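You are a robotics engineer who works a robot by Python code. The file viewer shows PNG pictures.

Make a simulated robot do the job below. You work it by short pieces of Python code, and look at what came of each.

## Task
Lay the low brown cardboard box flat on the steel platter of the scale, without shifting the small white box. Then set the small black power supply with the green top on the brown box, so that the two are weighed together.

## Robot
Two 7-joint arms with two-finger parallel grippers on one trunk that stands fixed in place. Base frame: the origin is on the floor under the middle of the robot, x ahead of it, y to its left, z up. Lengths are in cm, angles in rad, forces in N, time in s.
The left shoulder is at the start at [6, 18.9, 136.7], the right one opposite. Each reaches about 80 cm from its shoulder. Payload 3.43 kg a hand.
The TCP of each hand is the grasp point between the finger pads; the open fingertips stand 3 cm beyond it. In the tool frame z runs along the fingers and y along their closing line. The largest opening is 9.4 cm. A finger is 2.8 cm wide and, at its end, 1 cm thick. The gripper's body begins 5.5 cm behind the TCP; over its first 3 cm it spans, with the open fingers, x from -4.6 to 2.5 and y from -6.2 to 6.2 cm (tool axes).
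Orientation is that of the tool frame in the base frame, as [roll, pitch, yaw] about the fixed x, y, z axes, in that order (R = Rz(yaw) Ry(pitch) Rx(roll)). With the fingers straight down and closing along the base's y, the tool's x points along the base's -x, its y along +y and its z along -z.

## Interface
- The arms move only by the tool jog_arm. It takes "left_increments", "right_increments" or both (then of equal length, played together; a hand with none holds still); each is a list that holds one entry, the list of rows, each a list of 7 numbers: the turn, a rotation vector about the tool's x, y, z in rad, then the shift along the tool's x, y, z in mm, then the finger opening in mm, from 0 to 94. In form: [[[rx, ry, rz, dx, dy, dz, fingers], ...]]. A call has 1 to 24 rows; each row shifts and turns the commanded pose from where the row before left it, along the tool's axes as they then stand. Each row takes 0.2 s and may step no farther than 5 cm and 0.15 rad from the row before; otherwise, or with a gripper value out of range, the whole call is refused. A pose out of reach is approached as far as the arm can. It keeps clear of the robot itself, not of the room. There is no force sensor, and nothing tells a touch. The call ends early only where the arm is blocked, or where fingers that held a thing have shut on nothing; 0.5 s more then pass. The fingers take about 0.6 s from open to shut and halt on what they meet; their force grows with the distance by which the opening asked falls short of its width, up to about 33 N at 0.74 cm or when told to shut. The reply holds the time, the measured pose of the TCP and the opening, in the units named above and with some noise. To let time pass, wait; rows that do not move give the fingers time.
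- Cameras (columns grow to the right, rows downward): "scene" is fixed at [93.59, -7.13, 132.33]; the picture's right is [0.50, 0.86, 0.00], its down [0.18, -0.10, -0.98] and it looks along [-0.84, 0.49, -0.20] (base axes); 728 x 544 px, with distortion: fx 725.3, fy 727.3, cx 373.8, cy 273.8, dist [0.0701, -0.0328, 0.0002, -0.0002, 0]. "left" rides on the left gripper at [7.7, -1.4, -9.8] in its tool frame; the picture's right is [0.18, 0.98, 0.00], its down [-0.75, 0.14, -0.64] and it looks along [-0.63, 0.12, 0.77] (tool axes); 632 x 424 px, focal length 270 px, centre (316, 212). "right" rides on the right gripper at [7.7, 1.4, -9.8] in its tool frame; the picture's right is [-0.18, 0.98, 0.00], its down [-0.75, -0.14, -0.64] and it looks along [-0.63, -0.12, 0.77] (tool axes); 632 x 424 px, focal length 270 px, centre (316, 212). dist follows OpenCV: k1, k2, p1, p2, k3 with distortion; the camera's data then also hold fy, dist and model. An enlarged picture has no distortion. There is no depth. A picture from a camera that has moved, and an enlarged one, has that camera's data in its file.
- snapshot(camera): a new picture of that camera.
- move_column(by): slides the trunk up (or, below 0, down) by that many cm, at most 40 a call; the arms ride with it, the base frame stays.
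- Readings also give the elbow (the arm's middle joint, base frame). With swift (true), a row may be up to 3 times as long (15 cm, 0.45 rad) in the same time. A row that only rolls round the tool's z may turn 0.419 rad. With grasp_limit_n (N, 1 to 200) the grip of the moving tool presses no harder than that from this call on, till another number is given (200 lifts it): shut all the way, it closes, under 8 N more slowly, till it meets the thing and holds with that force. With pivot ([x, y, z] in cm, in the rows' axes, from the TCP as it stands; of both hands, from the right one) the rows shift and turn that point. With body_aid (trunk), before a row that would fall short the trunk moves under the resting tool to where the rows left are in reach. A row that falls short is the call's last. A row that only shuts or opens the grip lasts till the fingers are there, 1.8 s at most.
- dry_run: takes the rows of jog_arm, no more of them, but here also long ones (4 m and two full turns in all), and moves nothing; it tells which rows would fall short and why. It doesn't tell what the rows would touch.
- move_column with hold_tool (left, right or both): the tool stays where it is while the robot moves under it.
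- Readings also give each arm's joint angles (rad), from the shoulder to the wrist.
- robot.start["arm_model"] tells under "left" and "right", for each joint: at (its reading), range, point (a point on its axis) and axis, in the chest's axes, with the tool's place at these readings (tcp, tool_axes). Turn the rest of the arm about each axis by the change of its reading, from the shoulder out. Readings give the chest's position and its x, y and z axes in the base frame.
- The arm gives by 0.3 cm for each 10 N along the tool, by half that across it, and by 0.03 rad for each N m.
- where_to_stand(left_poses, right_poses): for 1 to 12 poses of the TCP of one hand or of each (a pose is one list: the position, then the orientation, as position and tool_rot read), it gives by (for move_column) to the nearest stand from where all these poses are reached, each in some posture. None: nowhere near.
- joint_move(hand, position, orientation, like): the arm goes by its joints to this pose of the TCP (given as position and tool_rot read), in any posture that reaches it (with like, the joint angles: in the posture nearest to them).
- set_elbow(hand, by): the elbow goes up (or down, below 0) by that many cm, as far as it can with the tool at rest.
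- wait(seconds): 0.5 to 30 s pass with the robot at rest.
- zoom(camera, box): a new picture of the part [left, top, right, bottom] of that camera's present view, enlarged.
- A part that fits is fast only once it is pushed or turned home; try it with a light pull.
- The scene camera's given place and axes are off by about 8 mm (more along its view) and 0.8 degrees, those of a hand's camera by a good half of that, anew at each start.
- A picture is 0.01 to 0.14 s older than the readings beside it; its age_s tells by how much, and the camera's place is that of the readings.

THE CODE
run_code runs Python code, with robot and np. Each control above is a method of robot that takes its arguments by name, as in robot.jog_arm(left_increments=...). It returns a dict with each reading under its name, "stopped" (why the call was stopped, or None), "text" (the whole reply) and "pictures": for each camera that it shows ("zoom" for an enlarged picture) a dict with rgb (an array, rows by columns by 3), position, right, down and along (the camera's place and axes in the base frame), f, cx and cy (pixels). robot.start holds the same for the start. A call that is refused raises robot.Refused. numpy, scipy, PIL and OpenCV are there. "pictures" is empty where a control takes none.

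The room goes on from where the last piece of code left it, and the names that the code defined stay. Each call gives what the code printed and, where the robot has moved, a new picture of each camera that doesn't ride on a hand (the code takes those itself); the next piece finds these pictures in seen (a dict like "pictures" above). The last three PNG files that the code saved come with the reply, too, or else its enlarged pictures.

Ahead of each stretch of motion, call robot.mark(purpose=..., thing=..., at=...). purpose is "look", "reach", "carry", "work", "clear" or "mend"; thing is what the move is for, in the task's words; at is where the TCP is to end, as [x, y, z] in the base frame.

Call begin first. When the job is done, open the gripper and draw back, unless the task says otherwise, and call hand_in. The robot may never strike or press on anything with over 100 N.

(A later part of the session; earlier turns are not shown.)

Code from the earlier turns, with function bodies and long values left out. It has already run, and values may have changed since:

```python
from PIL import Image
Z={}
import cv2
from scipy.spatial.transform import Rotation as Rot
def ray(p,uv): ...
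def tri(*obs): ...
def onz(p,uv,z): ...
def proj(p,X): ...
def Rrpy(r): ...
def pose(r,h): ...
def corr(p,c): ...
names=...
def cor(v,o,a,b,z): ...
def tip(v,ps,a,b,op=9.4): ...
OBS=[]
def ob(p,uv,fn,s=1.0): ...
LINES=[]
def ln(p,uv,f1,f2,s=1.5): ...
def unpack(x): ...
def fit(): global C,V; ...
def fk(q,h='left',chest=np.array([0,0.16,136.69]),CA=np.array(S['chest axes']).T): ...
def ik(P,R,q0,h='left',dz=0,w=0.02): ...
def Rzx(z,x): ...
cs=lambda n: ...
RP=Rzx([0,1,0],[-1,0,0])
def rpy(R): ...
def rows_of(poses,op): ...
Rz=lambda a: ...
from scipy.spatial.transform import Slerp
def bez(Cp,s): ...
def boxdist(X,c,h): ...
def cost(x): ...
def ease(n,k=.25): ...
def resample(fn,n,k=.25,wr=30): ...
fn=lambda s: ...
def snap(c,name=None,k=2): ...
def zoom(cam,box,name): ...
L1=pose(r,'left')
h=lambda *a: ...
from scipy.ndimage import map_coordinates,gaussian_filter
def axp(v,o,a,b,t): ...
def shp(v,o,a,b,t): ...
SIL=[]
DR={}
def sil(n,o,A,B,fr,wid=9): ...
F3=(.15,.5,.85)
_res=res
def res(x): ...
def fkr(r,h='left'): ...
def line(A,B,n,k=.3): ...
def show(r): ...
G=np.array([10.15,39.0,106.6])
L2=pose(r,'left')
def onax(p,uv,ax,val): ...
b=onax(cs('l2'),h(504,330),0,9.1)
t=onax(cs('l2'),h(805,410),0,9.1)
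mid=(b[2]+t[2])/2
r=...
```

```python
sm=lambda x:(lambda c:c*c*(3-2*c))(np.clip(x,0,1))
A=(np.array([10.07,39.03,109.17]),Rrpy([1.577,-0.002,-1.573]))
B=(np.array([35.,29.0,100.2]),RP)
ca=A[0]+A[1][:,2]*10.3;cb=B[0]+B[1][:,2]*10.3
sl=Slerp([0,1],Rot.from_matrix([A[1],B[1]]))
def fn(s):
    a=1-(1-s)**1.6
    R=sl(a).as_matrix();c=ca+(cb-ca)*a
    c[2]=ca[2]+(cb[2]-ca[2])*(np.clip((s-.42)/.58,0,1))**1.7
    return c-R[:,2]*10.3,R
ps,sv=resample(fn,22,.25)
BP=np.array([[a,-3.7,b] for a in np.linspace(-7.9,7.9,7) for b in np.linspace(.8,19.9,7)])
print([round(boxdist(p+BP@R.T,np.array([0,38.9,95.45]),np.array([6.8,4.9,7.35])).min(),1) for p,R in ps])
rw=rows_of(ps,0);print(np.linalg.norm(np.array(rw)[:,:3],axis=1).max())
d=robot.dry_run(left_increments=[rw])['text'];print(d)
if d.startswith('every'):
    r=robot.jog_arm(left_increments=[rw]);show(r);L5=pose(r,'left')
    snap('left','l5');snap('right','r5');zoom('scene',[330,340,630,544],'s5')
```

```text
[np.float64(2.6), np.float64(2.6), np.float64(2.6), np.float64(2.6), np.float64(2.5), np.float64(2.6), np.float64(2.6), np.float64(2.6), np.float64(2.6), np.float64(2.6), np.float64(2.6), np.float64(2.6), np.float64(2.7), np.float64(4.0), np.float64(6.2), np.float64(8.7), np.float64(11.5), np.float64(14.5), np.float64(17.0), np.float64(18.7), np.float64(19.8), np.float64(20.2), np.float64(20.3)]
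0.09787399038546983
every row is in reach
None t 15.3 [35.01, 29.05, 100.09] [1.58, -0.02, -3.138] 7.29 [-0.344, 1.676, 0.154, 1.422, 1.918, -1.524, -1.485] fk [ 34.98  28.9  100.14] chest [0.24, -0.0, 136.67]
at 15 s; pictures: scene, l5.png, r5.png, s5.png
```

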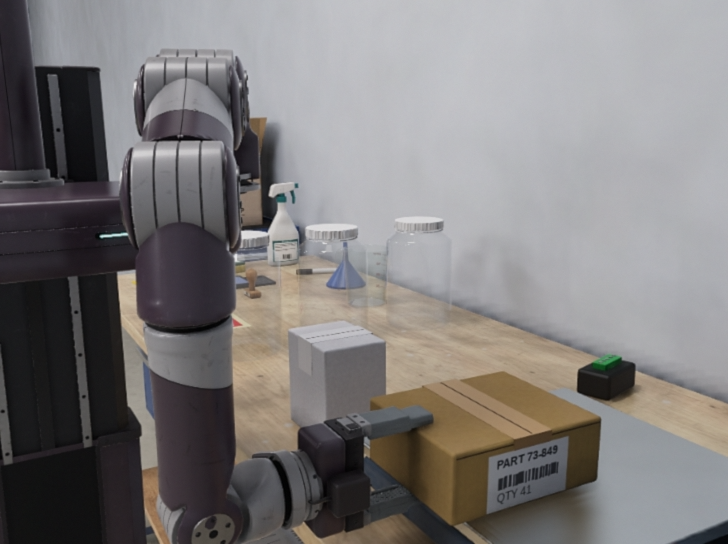

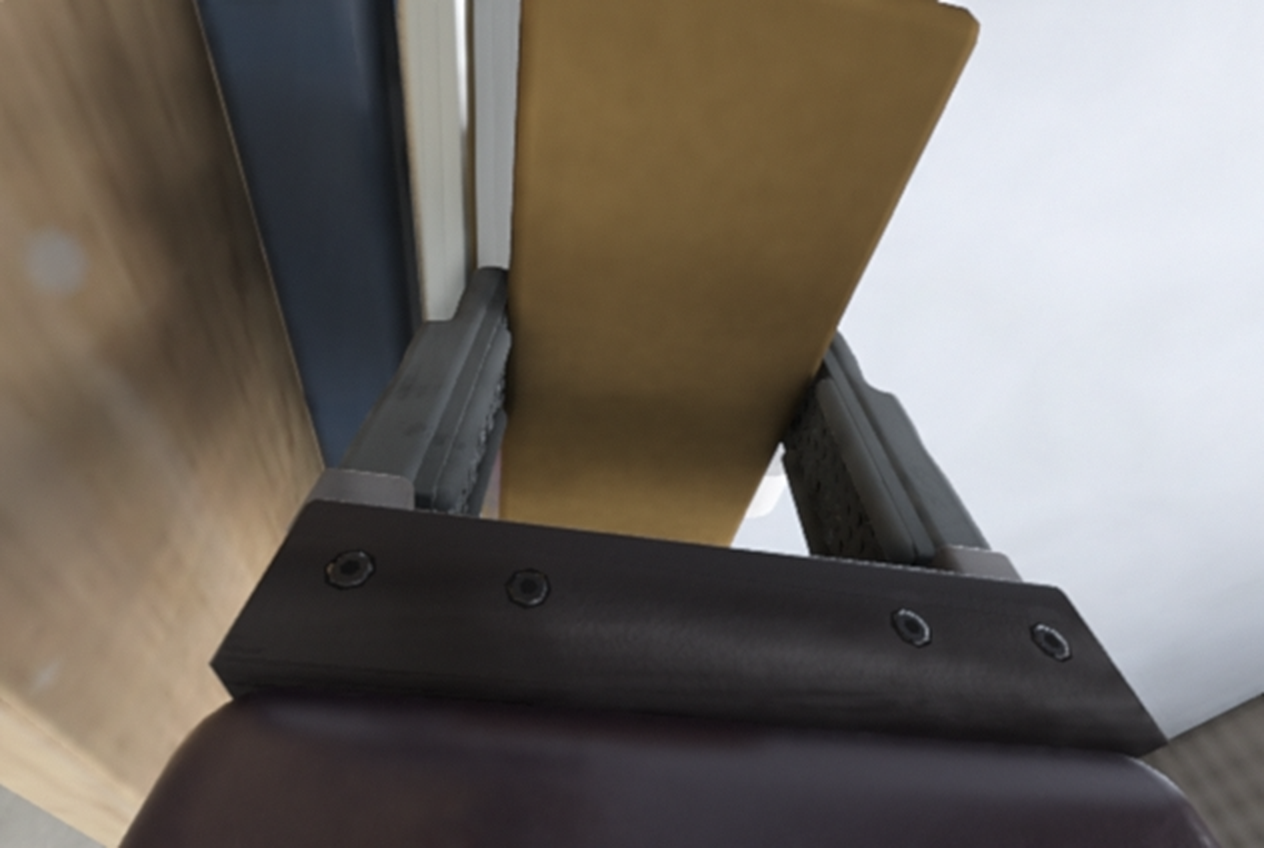

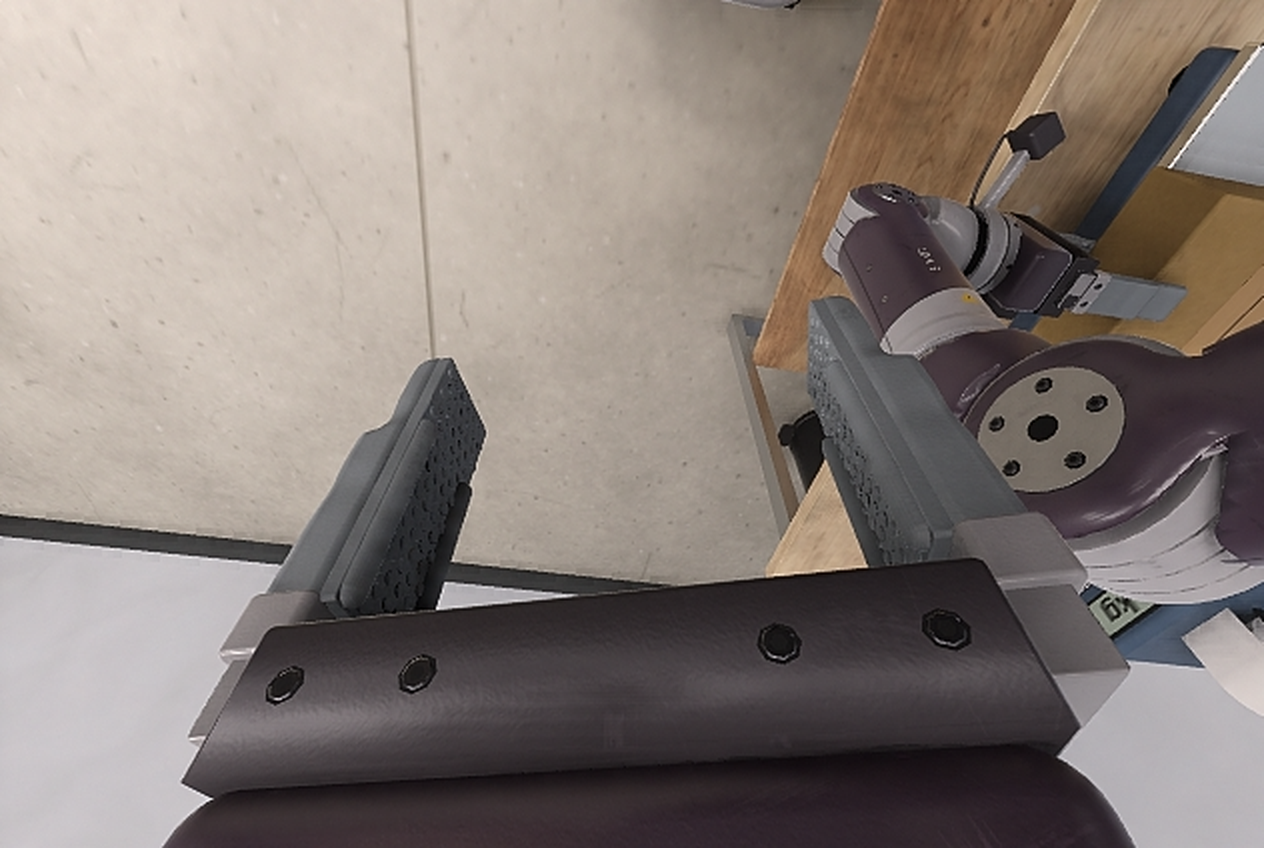

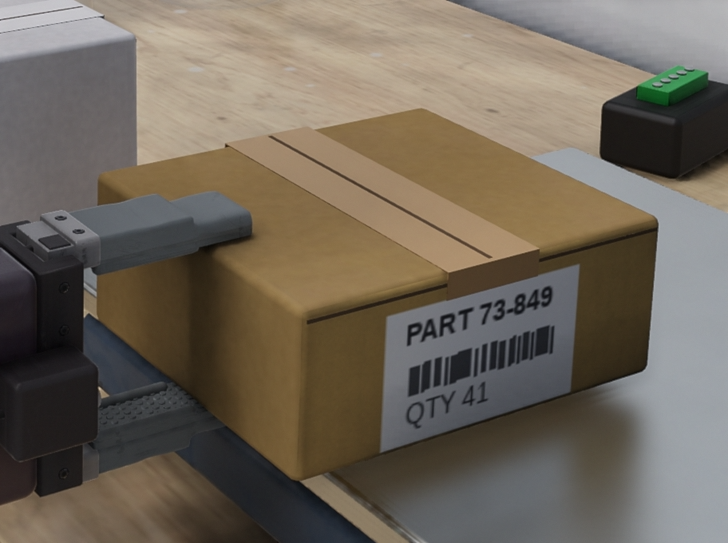

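```python
for uv in [(474,20),(476,240)]:
    print('top edge',onax(cs('l5'),h(*uv),1,32.7))
for uv in [(401,30),(423,310)]:
    print('low edge',onax(cs('l5'),h(*uv),1,32.6))
print('box bottom',onax(cs('l5'),h(520,20),1,30.),onax(cs('l5'),h(501,505),1,30.))
print('scene edge',onz(cs('s5'),(337,477),95.0),onz(cs('s5'),(420,541),95.0))
for a,b,t,uv in [(-1,.85,1,(303,316)),(-1,.85,-1,(297,481)),(-1,19.85,1,(659,219)),(-1,19.85,-1,(646,370)),(1,19.85,1,(415,107)),(1,.85,1,(98,173))]:
    print(uv,proj(cs('s5'),L5[0]+L5[1]@[a*7.85,t*3.68,b]))
print(proj(cs('s5'),tip(V,L5,1,1,7.29)))
zoom('scene',[370,465,480,544],'s5b');zoom('left',[150,60,390,220],'l5b')
```

```text
top edge [28.82 32.7  95.2 ]
top edge [33.3  32.7  95.14]
low edge [29.21 32.6  93.78]
low edge [35.45 32.6  93.7 ]
box bottom [28.47 30.   96.56] [39.98 30.   96.34]
scene edge [41.19 32.77 95.  ] [46.39 32.76 95.  ]
(303, 316) [307.89 310.57]
(297, 481) [301.87 487.12]
(659, 219) [669.73 212.6 ]
(646, 370) [657.   370.19]
(415, 107) [431.34 102.02]
(98, 173) [102.35 170.96]
[257.43 237.4 ]
at 15 s; pictures: s5b.png, l5b.png
```

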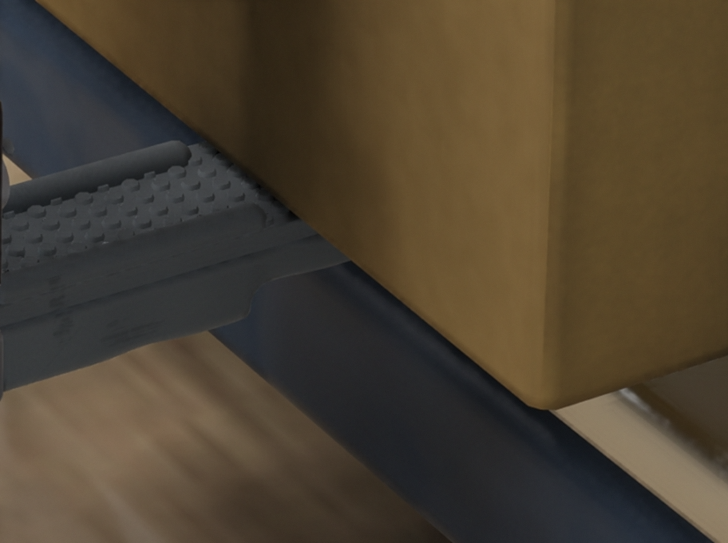

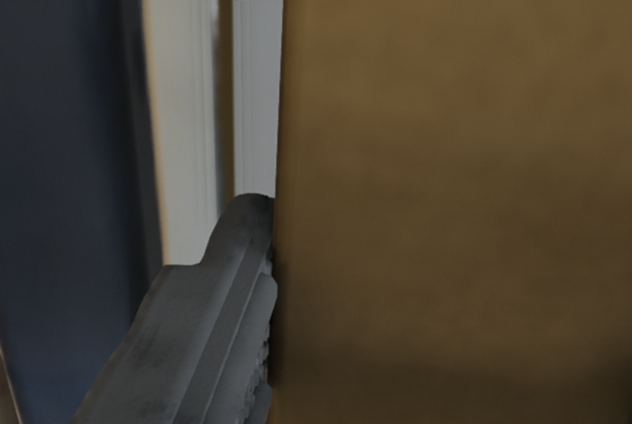

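```python
A=(np.array([35.0,29.03,100.1]),L5[1])
B=(np.array([35.0,29.03,98.72]),Rrpy([1.573,0,np.pi]))
r=robot.jog_arm(left_increments=[rows_of(line(A,B,5),0)]);show(r);L6=pose(r,'left')
snap('left','l6');zoom('scene',[330,340,630,544],'s6')
```

```text
None t 16.6 [35.01, 28.98, 98.78] [1.555, 0.0, 3.136] 7.29 [-0.347, 1.742, 0.141, 1.351, 1.913, -1.555, -1.484] fk [35.11 28.73 98.86] chest [0.24, -0.12, 136.65]
at 17 s; pictures: scene, l6.png, s6.png
```

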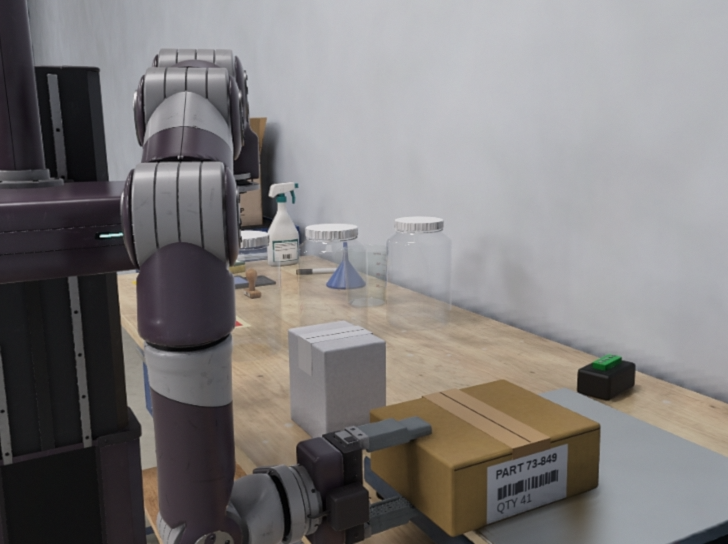

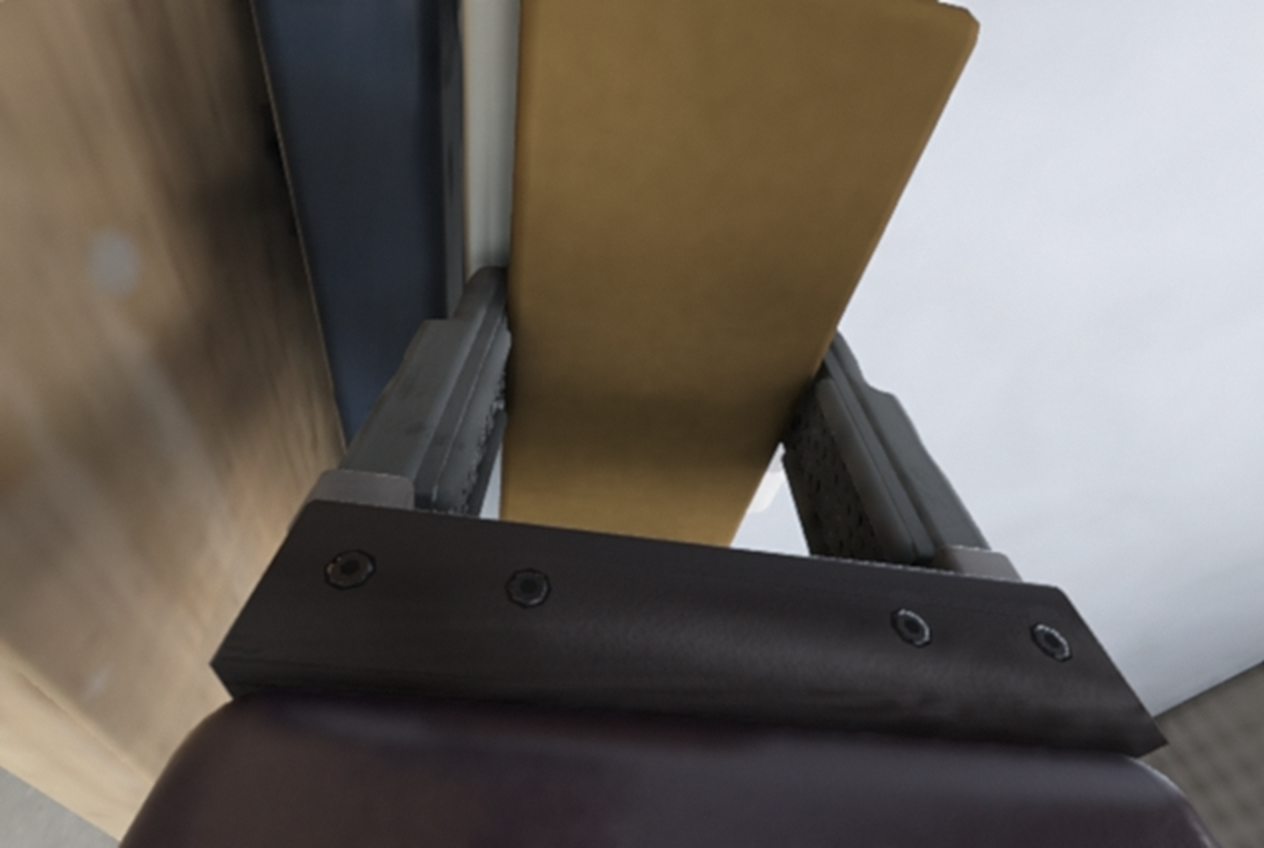

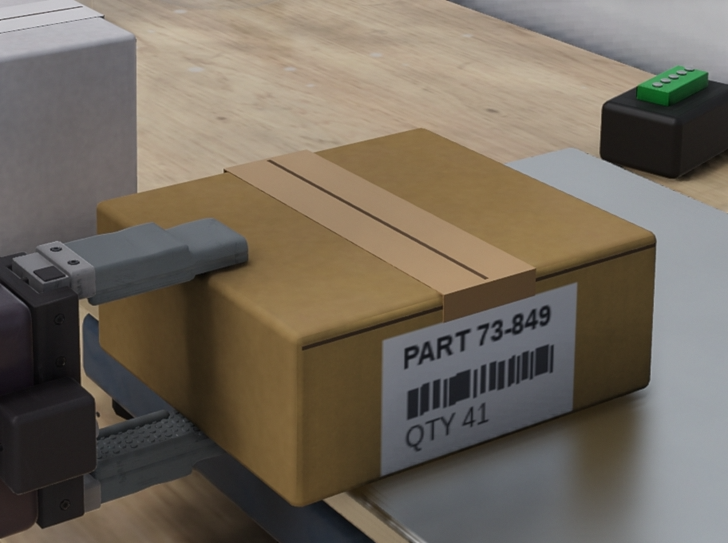

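```python
robot.mark(purpose='clear',thing='low brown cardboard box',at=[35,25.7,98.7])
r=robot.jog_arm(left_increments=[[[0,0,0,0,0,0,88]]+[[0,0,0,0,0,-d,88] for d in (6,12,10,5)]]);show(r);L7=pose(r,'left')
snap('left','l7');zoom('scene',[330,340,630,544],'s7')
```

```text
None t 18.9 [34.98, 25.75, 98.7] [1.564, 0.013, -3.136] 8.81 [-0.436, 1.749, 0.124, 1.312, 2.011, -1.559, -1.515] fk [35.13 25.63 98.77] chest [0.21, -0.11, 136.63]
at 19 s; pictures: scene, l7.png, s7.png
```

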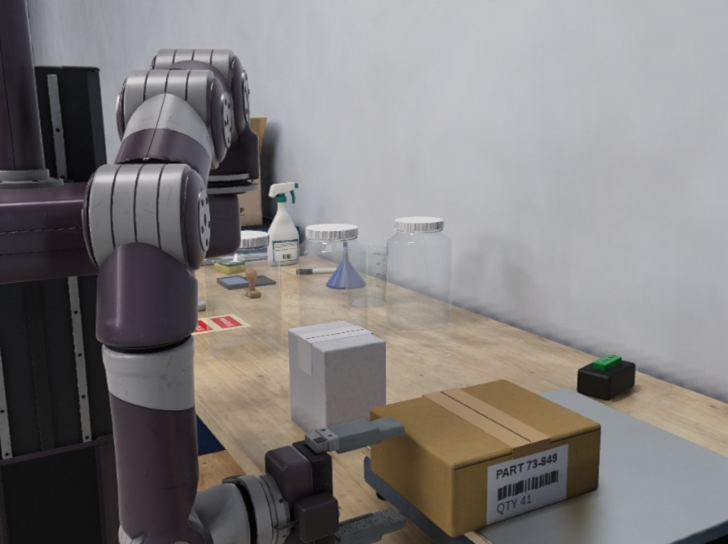

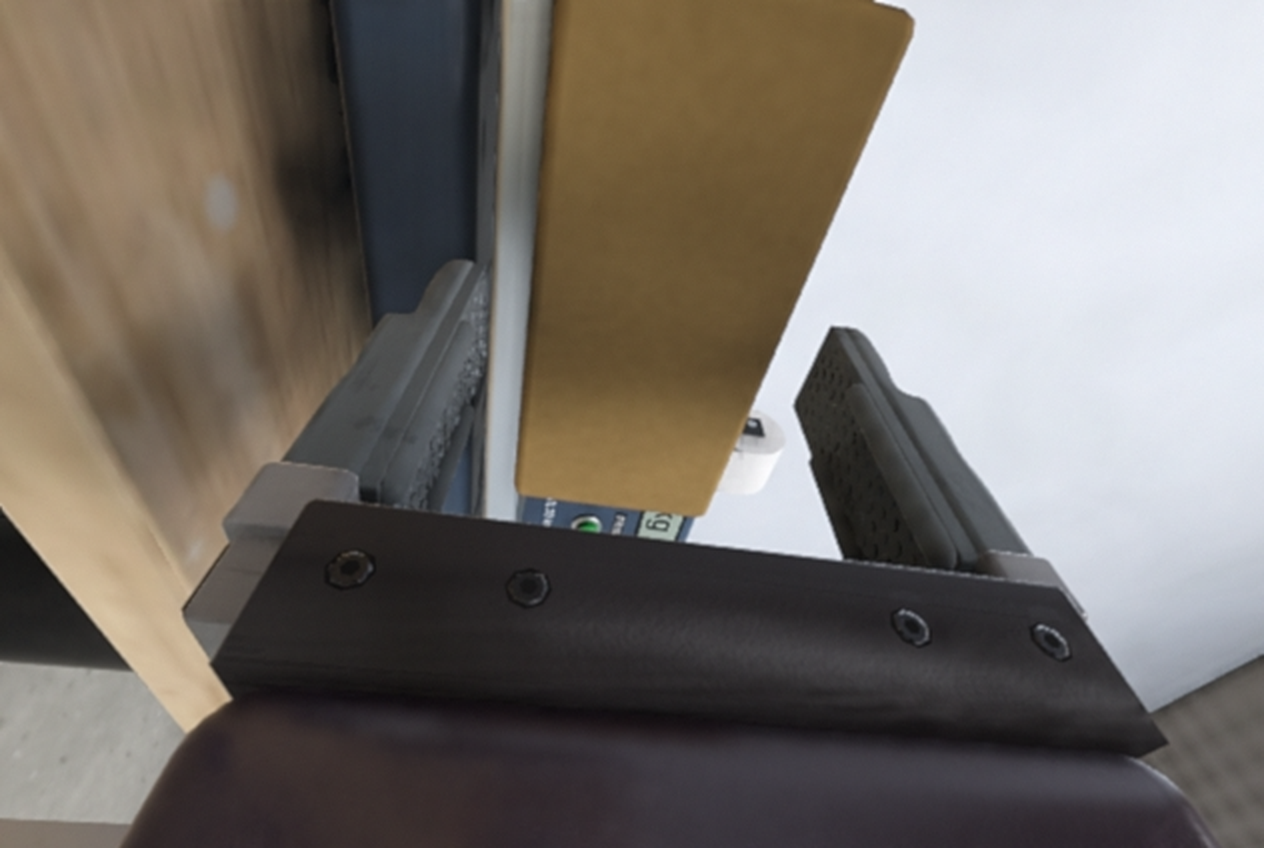

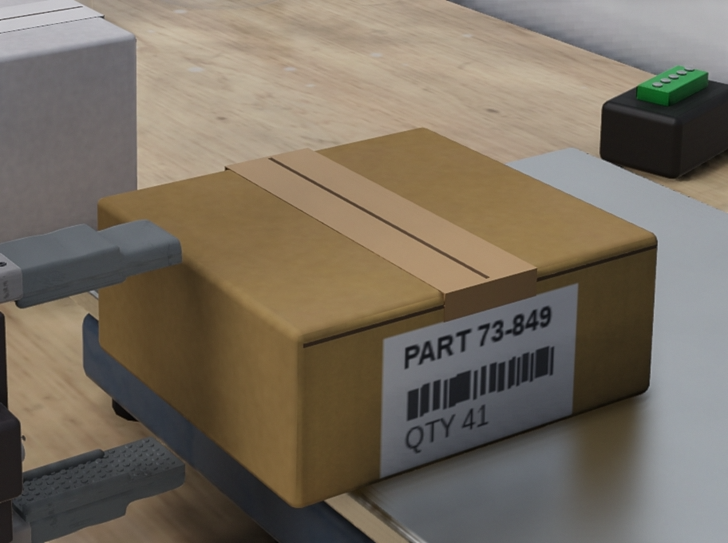

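```python
robot.mark(purpose='work',thing='low brown cardboard box',at=[35,34.8,98.7])
A=(np.array([35,25.72,98.7]),Rrpy([1.564,0.008,np.pi]));B=(np.array([35,34.8,98.7]),A[1])
rw=[[0,0,0,0,0,0,30]]+rows_of(line(A,B,10),30)
r=robot.jog_arm(left_increments=[rw]);show(r);L8=pose(r,'left')
snap('left','l8');zoom('right',[480,210,632,340],'r8');zoom('scene',[410,320,728,544],'s8')
```

```text
None t 22.0 [35.01, 34.83, 98.84] [1.563, 0.012, -3.138] 2.99 [-0.154, 1.719, 0.185, 1.375, 1.728, -1.557, -1.422] fk [35.06 34.68 98.74] chest [0.22, -0.1, 136.63]
at 22 s; pictures: scene, l8.png, r8.png, s8.png
```

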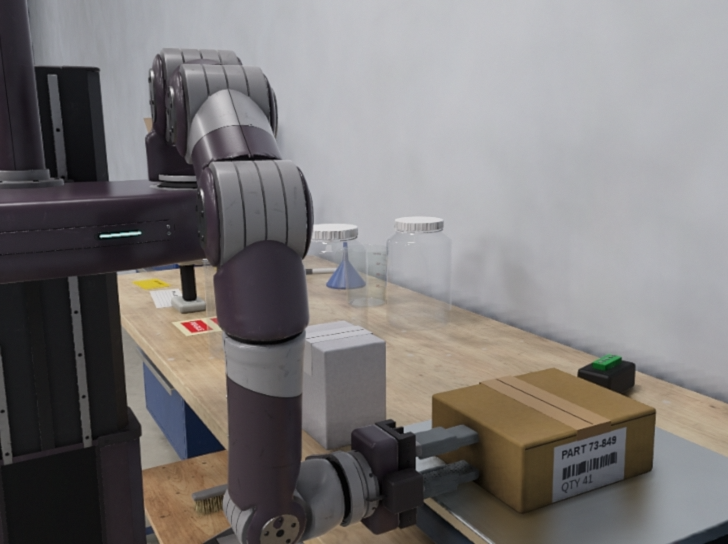

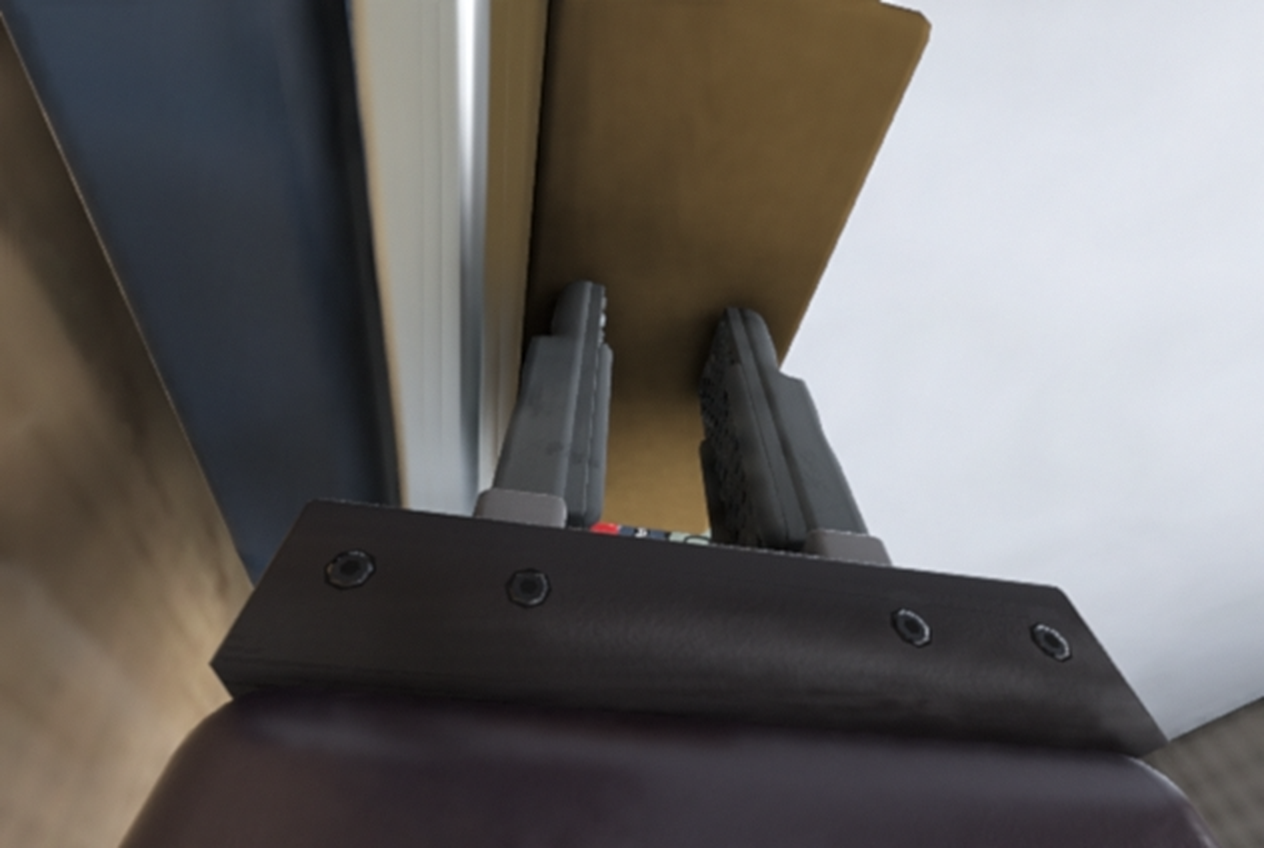

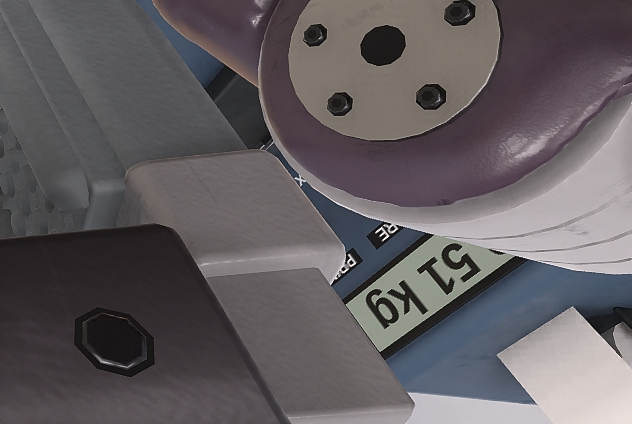

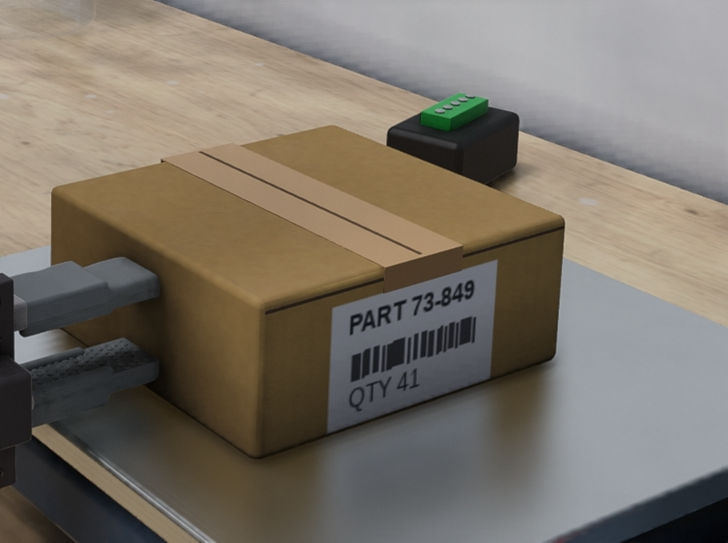

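```python
for uv in [(263,305),(565,216),(333,123),(52,187)]: print(onz(cs('s8'),uv,102.35))
yaw=V['syaw'];u=np.array([-np.sin(yaw),np.cos(yaw),0]);ez=np.array([0,0,1.])
RS=Rzx(u-ez,u+ez);GS=np.array([V['sx'],V['sy'],92.1])-1.0*u
DZ=15
PS=GS-RS[:,2]*5+ez*2.5
print(GS,PS,Rot.from_matrix(L8[1].T@RS).magnitude())
A=(np.array([35,34.8,98.75]),L8[1])
Cp=[A[0],A[0]+[0,-4.5,2],A[0]+[-1,-3,16],A[0]+[-6,2,20],PS+ez*DZ+[8,-24,2],PS+ez*DZ]
sl=Slerp([0,1],Rot.from_matrix([A[1],RS]))
fn=lambda s:(bez(Cp,s),sl(float(np.clip((s-.2)/.8,0,1))**1.5).as_matrix())
ps,sv=resample(fn,24,.18)
rwS=rows_of(ps,[30+58*sm((i-5)/12) for i in range(24)])
print(np.linalg.norm(np.array(rwS)[:,:3],axis=1).max(),np.linalg.norm(np.array(rwS)[:,3:6],axis=1).max())
q=np.array(r['left_joint angles'])
def hp(op): return np.array([[a*1.4,b*(op/20+1),c] for a in(1,-1) for b in(1,-1) for c in (3,0)]+[[a,b*6.8,c] for a in(-4.6,2.5) for b in(1,0,-1) for c in(-5.5,-10)]+[[9.8,-1.4,-9],[7.7,-3.4,-9]]+[[a,b,-20.5] for a,b in((5,0),(-5,0),(0,5),(0,-5))])
for (p,R),w in zip(ps[1:],rwS):
    q,e=ik(p,R,q);X=p+hp(w[6])@R.T
    print(p,q,round(e,2),'brown',round(boxdist(X,np.array([35,47.3,98.75]),np.array([7.9,9.5,3.7])).min(),1),'platter',round(boxdist(X,np.array([35.8,49.85,92]),np.array([17.4,17.3,3.1])).min(),1),'white',round(boxdist(X,np.array([0,38.9,95.45]),np.array([6.8,4.9,7.35])).min(),1))
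print(robot.dry_run(left_increments=[rwS])['text'])
RB=Rz(-yaw)@RS
tail=[(GS+ez*DZ,RS),(GS+ez*(DZ+10)-u*3,RS),(np.array([30,55,111+DZ]),RB),(np.array([35,46.3,106.4+DZ]),RB),(np.array([35,40,115+DZ]),RB)]
print(robot.dry_run(left_increments=[rows_of(ps[::2]+tail,88)])['text'])
```

```text
[ 42.55  38.28 102.35]
[ 42.35  57.1  102.35]
[ 26.55  57.12 102.35]
[ 26.61  38.28 102.35]
[ 9.43 84.81 92.1 ] [10.45 81.43 98.14] 1.6453066842846193
0.09917249074270686 33.40804153217024
[34.99 34.08 99.25] [-0.18  1.7   0.19  1.39  1.75 -1.55 -1.43] 0.0 brown 0.7 platter 1.6 white 20.5
[ 34.87  33.12 100.78] [-0.21  1.65  0.2   1.45  1.79 -1.55 -1.41] 0.0 brown 1.7 platter 3.2 white 20.8
[ 34.47  32.61 103.48] [-0.23  1.55  0.22  1.55  1.8  -1.54 -1.38] 0.0 brown 2.2 platter 5.6 white 20.7
[ 33.67  32.99 106.69] [-0.23  1.42  0.25  1.71  1.78 -1.5  -1.37] 0.0 brown 2.5 platter 7.0 white 19.9
[ 32.6   34.15 109.34] [-0.2   1.29  0.28  1.86  1.72 -1.46 -1.38] 0.0 brown 4.2 platter 8.6 white 19.1
[ 31.38  35.8  111.34] [-0.14  1.19  0.31  1.99  1.62 -1.43 -1.4 ] 0.0 brown 5.9 platter 9.9 white 18.7
[ 30.07  37.8  112.81] [-0.05  1.11  0.33  2.11  1.51 -1.42 -1.43] 0.0 brown 7.1 platter 11.1 white 18.4
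[ 28.69  40.05 113.86] [ 0.06  1.04  0.34  2.2   1.37 -1.42 -1.47] 0.0 brown 6.9 platter 12.2 white 18.1
[ 27.29  42.49 114.58] [ 0.19  0.99  0.34  2.28  1.22 -1.44 -1.54] 0.0 brown 6.5 platter 13.2 white 17.1
[ 25.89  45.08 115.04] [ 0.35  0.94  0.34  2.33  1.06 -1.46 -1.64] 0.0 brown 6.7 platter 14.0 white 16.3
[ 24.49  47.76 115.3 ] [ 0.52  0.91  0.31  2.37  0.9  -1.46 -1.77] 0.0 brown 7.8 platter 14.6 white 15.6
[ 23.1   50.54 115.41] [ 0.68  0.88  0.28  2.39  0.76 -1.43 -1.93] 0.0 brown 9.2 platter 15.1 white 15.0
[ 21.72  53.38 115.4 ] [ 0.82  0.85  0.24  2.38  0.64 -1.36 -2.09] 0.0 brown 10.7 platter 15.3 white 15.0
[ 20.38  56.27 115.3 ] [ 0.95  0.84  0.19  2.35  0.54 -1.26 -2.24] 0.0 brown 11.9 platter 15.1 white 14.7
[ 19.05  59.21 115.13] [ 1.05  0.84  0.15  2.3   0.48 -1.14 -2.39] 0.0 brown 13.6 platter 15.1 white 14.6
[ 17.76  62.19 114.91] [ 1.14  0.85  0.1   2.24  0.45 -1.01 -2.52] 0.0 brown 14.0 platter 15.3 white 15.2
[ 16.5   65.21 114.65] [ 1.2   0.88  0.05  2.16  0.44 -0.88 -2.66] 0.0 brown 14.7 platter 15.8 white 16.2
[ 15.26  68.25 114.36] [ 1.26  0.92  0.    2.06  0.47 -0.75 -2.81] 0.0 brown 16.0 platter 16.5 white 17.9
[ 14.07  71.32 114.07] [ 1.3   1.06 -0.21  2.04  0.52 -0.63 -2.98] 0.03 brown 17.4 platter 17.7 white 20.2
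[ 12.91  74.41 113.77] [ 1.37  1.09 -0.22  1.94  0.41 -0.55 -2.98] 1.7 brown 19.1 platter 19.3 white 22.7
[ 11.89  77.24 113.5 ] [ 1.43  1.13 -0.22  1.81  0.3  -0.44 -2.98] 3.07 brown 20.6 platter 19.6 white 25.3
[ 11.15  79.35 113.31] [ 1.47  1.17 -0.22  1.7   0.22 -0.34 -2.98] 3.95 brown 21.9 platter 20.2 white 27.4
[ 10.67  80.75 113.19] [ 1.49  1.19 -0.22  1.61  0.16 -0.26 -2.98] 4.45 brown 22.8 platter 20.7 white 28.7
[ 10.45  81.43 113.14] [ 1.5   1.21 -0.22  1.57  0.14 -0.21 -2.98] 4.67 brown 23.2 platter 20.9 white 29.4
left hand would fall short: row 20, 21, 22, 23, 24 (row 20: joint 3, 7 at its end (1 is at the shoulder); short by 2.3 cm and 0.07 rad; another posture of the arm reaches the last pose; with body_aid the robot looks for a place from which the rows are in reach)
left hand would fall short: row 10, 11, 12, 13, 14, 15, 16, 17 (row 10: joint 3, 7 at its end (1 is at the shoulder); short by 2.3 cm and 0.07 rad; another posture of the arm reaches the last pose; with body_aid the robot looks for a place from which the rows are in reach)
at 22 s; pictures: scene
```

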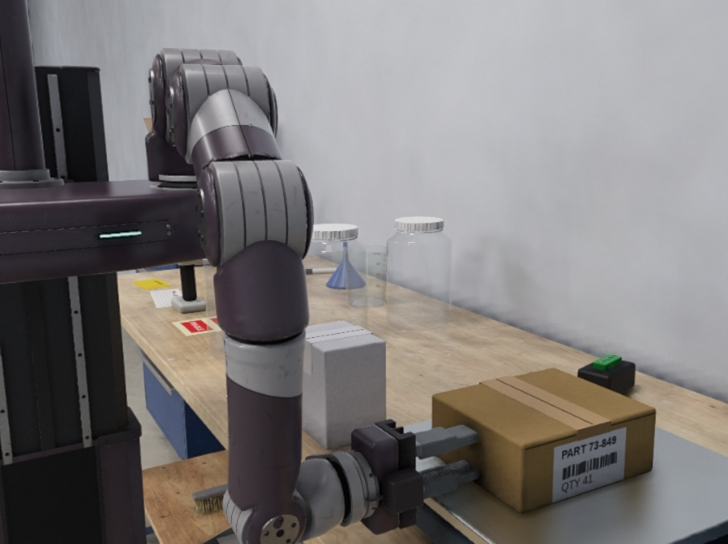

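```python
th=np.radians(40)
RS=Rzx(u*np.sin(th)-ez*np.cos(th),-u);GS=np.array([V['sx'],V['sy'],92.1])-.9*u
PS=GS-RS[:,2]*5+ez*2.5
print(GS,PS,Rot.from_matrix(L8[1].T@RS).magnitude())
Cp=[A[0],A[0]+[0,-4.5,2],A[0]+[-1,-3,16],A[0]+[-8,2,20],PS+ez*DZ+[7,-24,2],PS+ez*DZ]
sl=Slerp([0,1],Rot.from_matrix([A[1],RS]))
fn=lambda s:(bez(Cp,s),sl(float(np.clip((s-.2)/.8,0,1))**1.5).as_matrix())
ps,sv=resample(fn,24,.18)
rwS=rows_of(ps,[30+58*sm((i-5)/12) for i in range(24)])
q=np.array(r['left_joint angles'])
def hp(op): return np.array([[a*1.4,b*(op/20+1),c] for a in(1,-1) for b in(1,-1) for c in (3,0)]+[[a,b*6.8,c] for a in(-4.6,2.5) for b in(1,0,-1) for c in(-5.5,-10)]+[[a,b,c] for a,c in((11,-10.5),(9,-8.3)) for b in(0,-3.2)]+[[a,b,-20.5] for a,b in((5,0),(-5,0),(0,5),(0,-5))])
def clr(X): return [round(float(boxdist(X,np.array(c),np.array(hh)).min()),1) for c,hh in(([34.6,47.6,98.75],[8,9.6,3.7]),([35.8,49.85,92],[17.4,17.3,3.1]),([0,38.9,95.45],[6.8,4.9,7.35]))]+[round(float(X[:,2].min()-88.15),1)]
for (p,R),w in zip(ps[1:],rwS):
    q,e=ik(p,R,q);print(p,q,round(e,2),clr(p+hp(w[6])@R.T))
for p in (PS,GS):
    q,e=ik(p,RS,q,dz=-DZ);print(p,q,round(e,2),clr(p+hp(88)@RS.T))
print(robot.dry_run(left_increments=[rwS])['text'])
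RB=Rz(-yaw)@RS
tail=[(GS+ez*DZ+u,RS),(GS+ez*(DZ+10)-u*3,RS),(np.array([30,55,111+DZ]),RB),(np.array([35,46.3,106.4+DZ]),RB),(np.array([35,40,115+DZ]),RB)]
print(robot.dry_run(left_increments=[rows_of(ps[::2]+tail,88)])['text'])
```

```text
[ 9.4  84.91 92.1 ] [10.33 81.83 98.43] 1.8680757717238552
[34.98 34.04 99.28] [-0.18  1.7   0.19  1.39  1.76 -1.55 -1.43] 0.0 [0.9, 1.7, 20.2, 4.2]
[ 34.83  33.06 100.93] [-0.22  1.64  0.2   1.45  1.79 -1.55 -1.41] 0.0 [1.9, 3.3, 20.6, 5.9]
[ 34.32  32.61 103.77] [-0.23  1.54  0.23  1.57  1.81 -1.53 -1.38] 0.0 [2.4, 5.7, 20.4, 8.7]
[ 33.32  33.08 106.96] [-0.22  1.41  0.25  1.69  1.82 -1.51 -1.3 ] 0.0 [2.7, 7.1, 20.0, 11.9]
[ 32.08  34.27 109.51] [-0.18  1.3   0.28  1.8   1.81 -1.47 -1.19] 0.0 [4.4, 8.6, 19.5, 14.5]
[ 30.73  35.91 111.44] [-0.12  1.2   0.3   1.89  1.79 -1.44 -1.09] 0.0 [6.0, 10.0, 18.8, 16.5]
[ 29.3   37.88 112.87] [-0.04  1.12  0.32  1.97  1.74 -1.4  -0.99] 0.0 [7.2, 11.3, 18.1, 18.2]
[ 27.85  40.1  113.91] [ 0.06  1.05  0.34  2.03  1.68 -1.37 -0.89] 0.0 [6.7, 12.6, 17.3, 19.5]
[ 26.4   42.51 114.64] [ 0.16  0.98  0.35  2.08  1.59 -1.35 -0.81] 0.0 [6.6, 13.7, 16.5, 20.6]
[ 24.96  45.07 115.13] [ 0.28  0.93  0.36  2.11  1.5  -1.32 -0.74] 0.0 [7.2, 14.4, 15.7, 21.3]
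[ 23.54  47.75 115.42] [ 0.41  0.88  0.36  2.14  1.39 -1.3  -0.68] 0.0 [8.0, 14.7, 15.3, 21.7]
[ 22.16  50.52 115.56] [ 0.54  0.84  0.35  2.14  1.29 -1.26 -0.65] 0.0 [8.7, 15.1, 15.0, 22.0]
[ 20.81  53.37 115.58] [ 0.67  0.81  0.33  2.14  1.19 -1.21 -0.63] 0.0 [9.3, 15.4, 14.8, 22.3]
[ 19.5   56.29 115.5 ] [ 0.79  0.79  0.31  2.11  1.11 -1.14 -0.62] 0.0 [9.5, 15.4, 14.6, 22.4]
[ 18.24  59.27 115.36] [ 0.9   0.79  0.28  2.07  1.04 -1.06 -0.62] 0.0 [10.4, 15.3, 14.4, 22.2]
[ 17.01  62.29 115.16] [ 1.    0.8   0.25  2.02  0.99 -0.96 -0.62] 0.0 [11.2, 15.2, 14.6, 22.1]
[ 15.82  65.35 114.91] [ 1.09  0.82  0.21  1.95  0.96 -0.85 -0.63] 0.0 [11.8, 15.1, 15.5, 22.0]
[ 14.68  68.44 114.64] [ 1.17  0.85  0.17  1.86  0.96 -0.74 -0.66] 0.0 [12.2, 15.4, 16.9, 22.0]
[ 13.58  71.56 114.36] [ 1.24  0.9   0.12  1.77  1.   -0.61 -0.7 ] 0.0 [12.8, 16.4, 18.8, 22.0]
[ 12.53  74.7  114.06] [ 1.3   0.97  0.06  1.66  1.09 -0.49 -0.8 ] 0.0 [13.7, 17.9, 21.2, 22.0]
[ 11.61  77.58 113.8 ] [ 1.35  1.05 -0.02  1.55  1.27 -0.39 -0.96] 0.0 [15.3, 18.3, 23.5, 22.0]
[ 10.95  79.73 113.61] [ 1.38  1.13 -0.08  1.46  1.5  -0.33 -1.18] 0.0 [16.8, 18.7, 25.4, 22.0]
[ 10.53  81.14 113.49] [ 1.4   1.18 -0.13  1.39  1.72 -0.3  -1.38] 0.0 [17.9, 19.1, 26.7, 22.1]
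[ 10.33  81.83 113.43] [ 1.41  1.21 -0.15  1.35  1.84 -0.3  -1.49] 0.0 [18.5, 19.3, 27.4, 22.1]
[10.33 81.83 98.43] [ 1.41  1.21 -0.15  1.35  1.84 -0.3  -1.49] 0.0 [14.1, 4.5, 24.7, 7.1]
[ 9.4  84.91 92.1 ] [ 1.44  1.48 -0.19  1.05  2.07 -0.31 -1.75] 0.0 [16.9, 4.4, 26.0, 0.8]
every row is in reach
every row is in reach
at 22 s; pictures: scene
```

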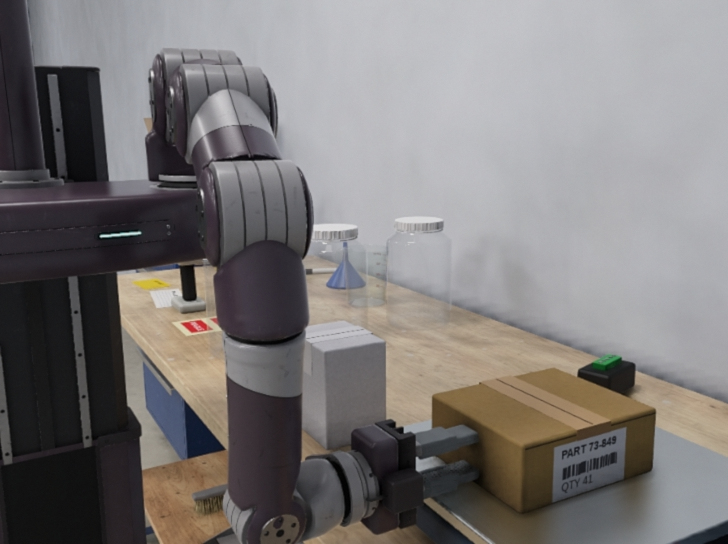

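```python
robot.mark(purpose='reach',thing='small black power supply with the green top',at=GS.round(1).tolist())
r=robot.jog_arm(left_increments=[rwS]);show(r);L9=pose(r,'left')
snap('left','l9');zoom('right',[480,210,632,340],'r9')
print('chest underside',onax(cs('scene'),(225,255),0,12),onax(cs('scene'),(240,240),0,8))
```

```text
None t 27.8 [10.26, 81.94, 113.18] [-3.135, 0.697, -1.276] 8.69 [1.41, 1.218, -0.164, 1.361, 1.834, -0.29, -1.487] fk [ 10.43  82.02 113.39] chest [-0.05, 0.33, 136.7]
chest underside [ 12.    18.99 118.49] [  8.    22.25 119.43]
at 28 s; pictures: scene, l9.png, r9.png
```

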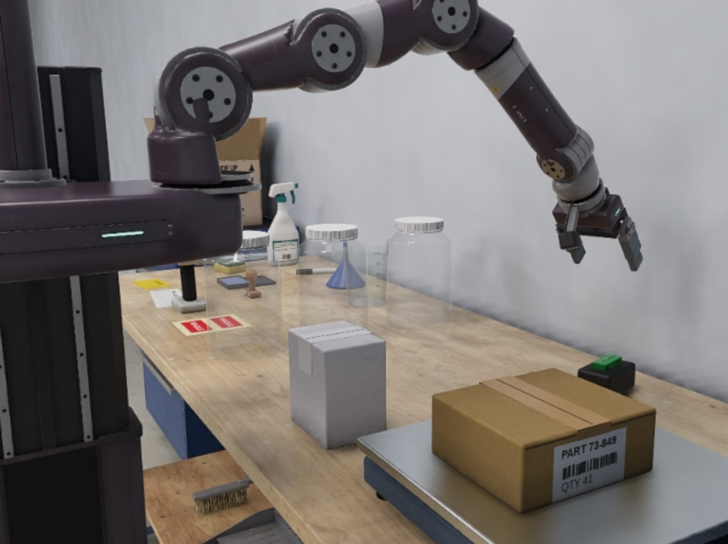

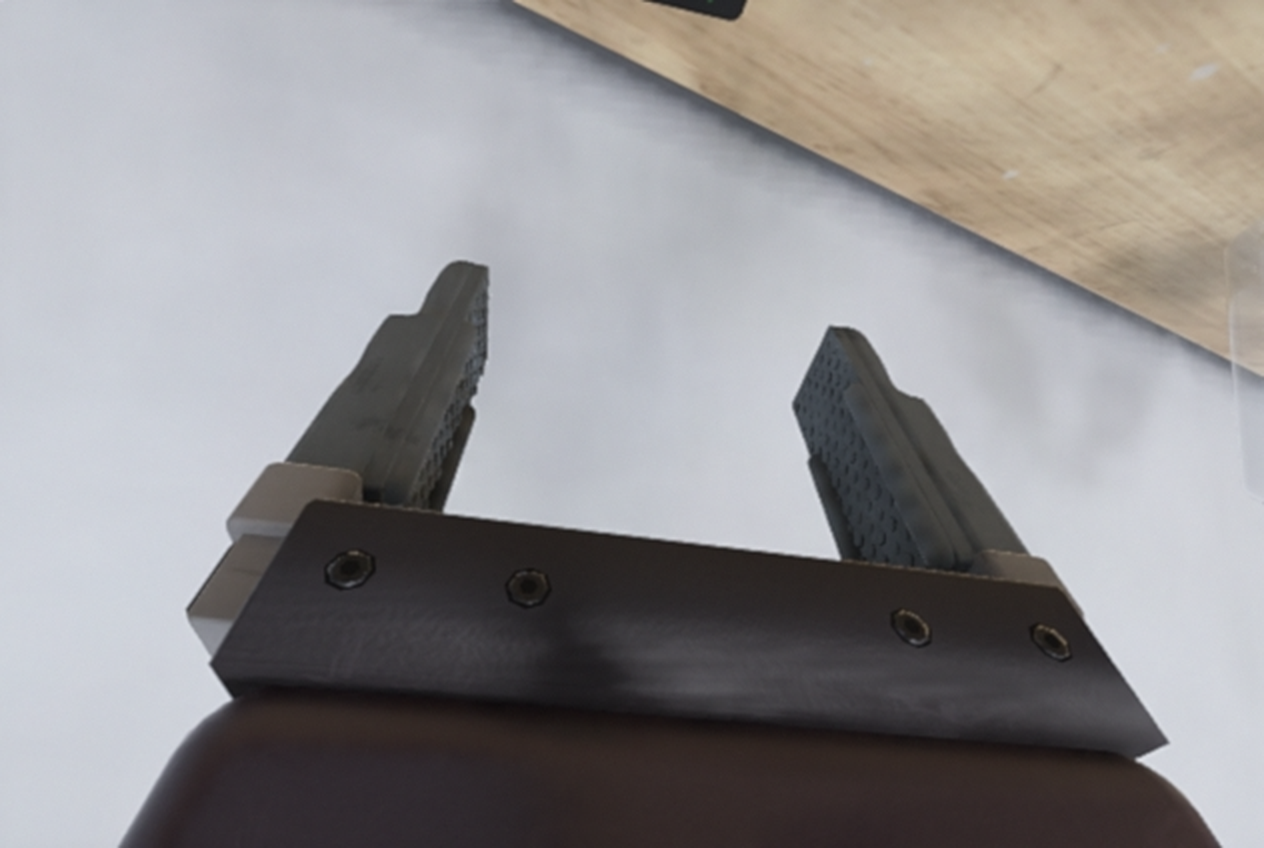

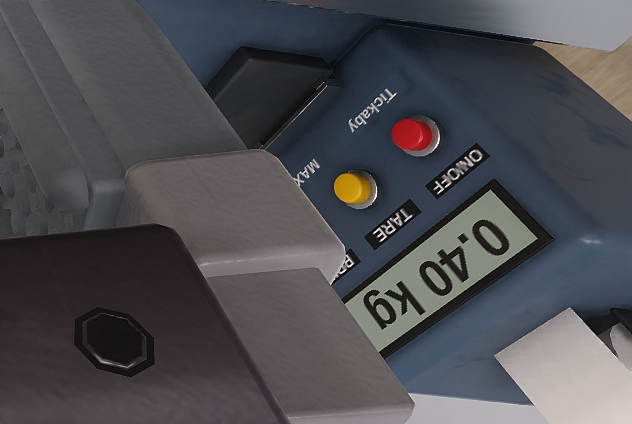

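```python
r=robot.move_column(by=-15);show(r);L10=pose(r,'left')
snap('left','l10');zoom('scene',[530,280,690,400],'s10');zoom('left',[230,0,470,161],'l10z')
for i in range(5): print(proj(cs('l10z'),cor(V,'s',0,(i-2)*V['gp']*2/V['sw'],V['gz'])))
for a,b,t in [(1,-1,0),(-1,-1,0),(1,-1,1),(-1,-1,1),(1,1,1),(-1,1,1)]: print(a,b,t,proj(cs('l10z'),cor(V,'s',a,b,V['tz']+t*V['sh'])))
```

```text
None t 30.3 [10.36, 82.04, 98.34] [-3.135, 0.697, -1.276] 8.69 [1.412, 1.204, -0.138, 1.349, 1.833, -0.29, -1.485] fk [10.33 81.99 98.46] chest [-0.02, 0.31, 121.73]
[276.87 345.82]
[265.95 370.42]
[256.52 391.65]
[248.31 410.15]
[241.09 426.42]
1 -1 0 [184.18 -18.58]
-1 -1 0 [478.    50.61]
1 -1 1 [152.09 181.71]
-1 -1 1 [464.91 245.2 ]
1 1 1 [141.98 396.4 ]
-1 1 1 [324.08 427.19]
at 30 s; pictures: scene, l10.png, s10.png, l10z.png
```

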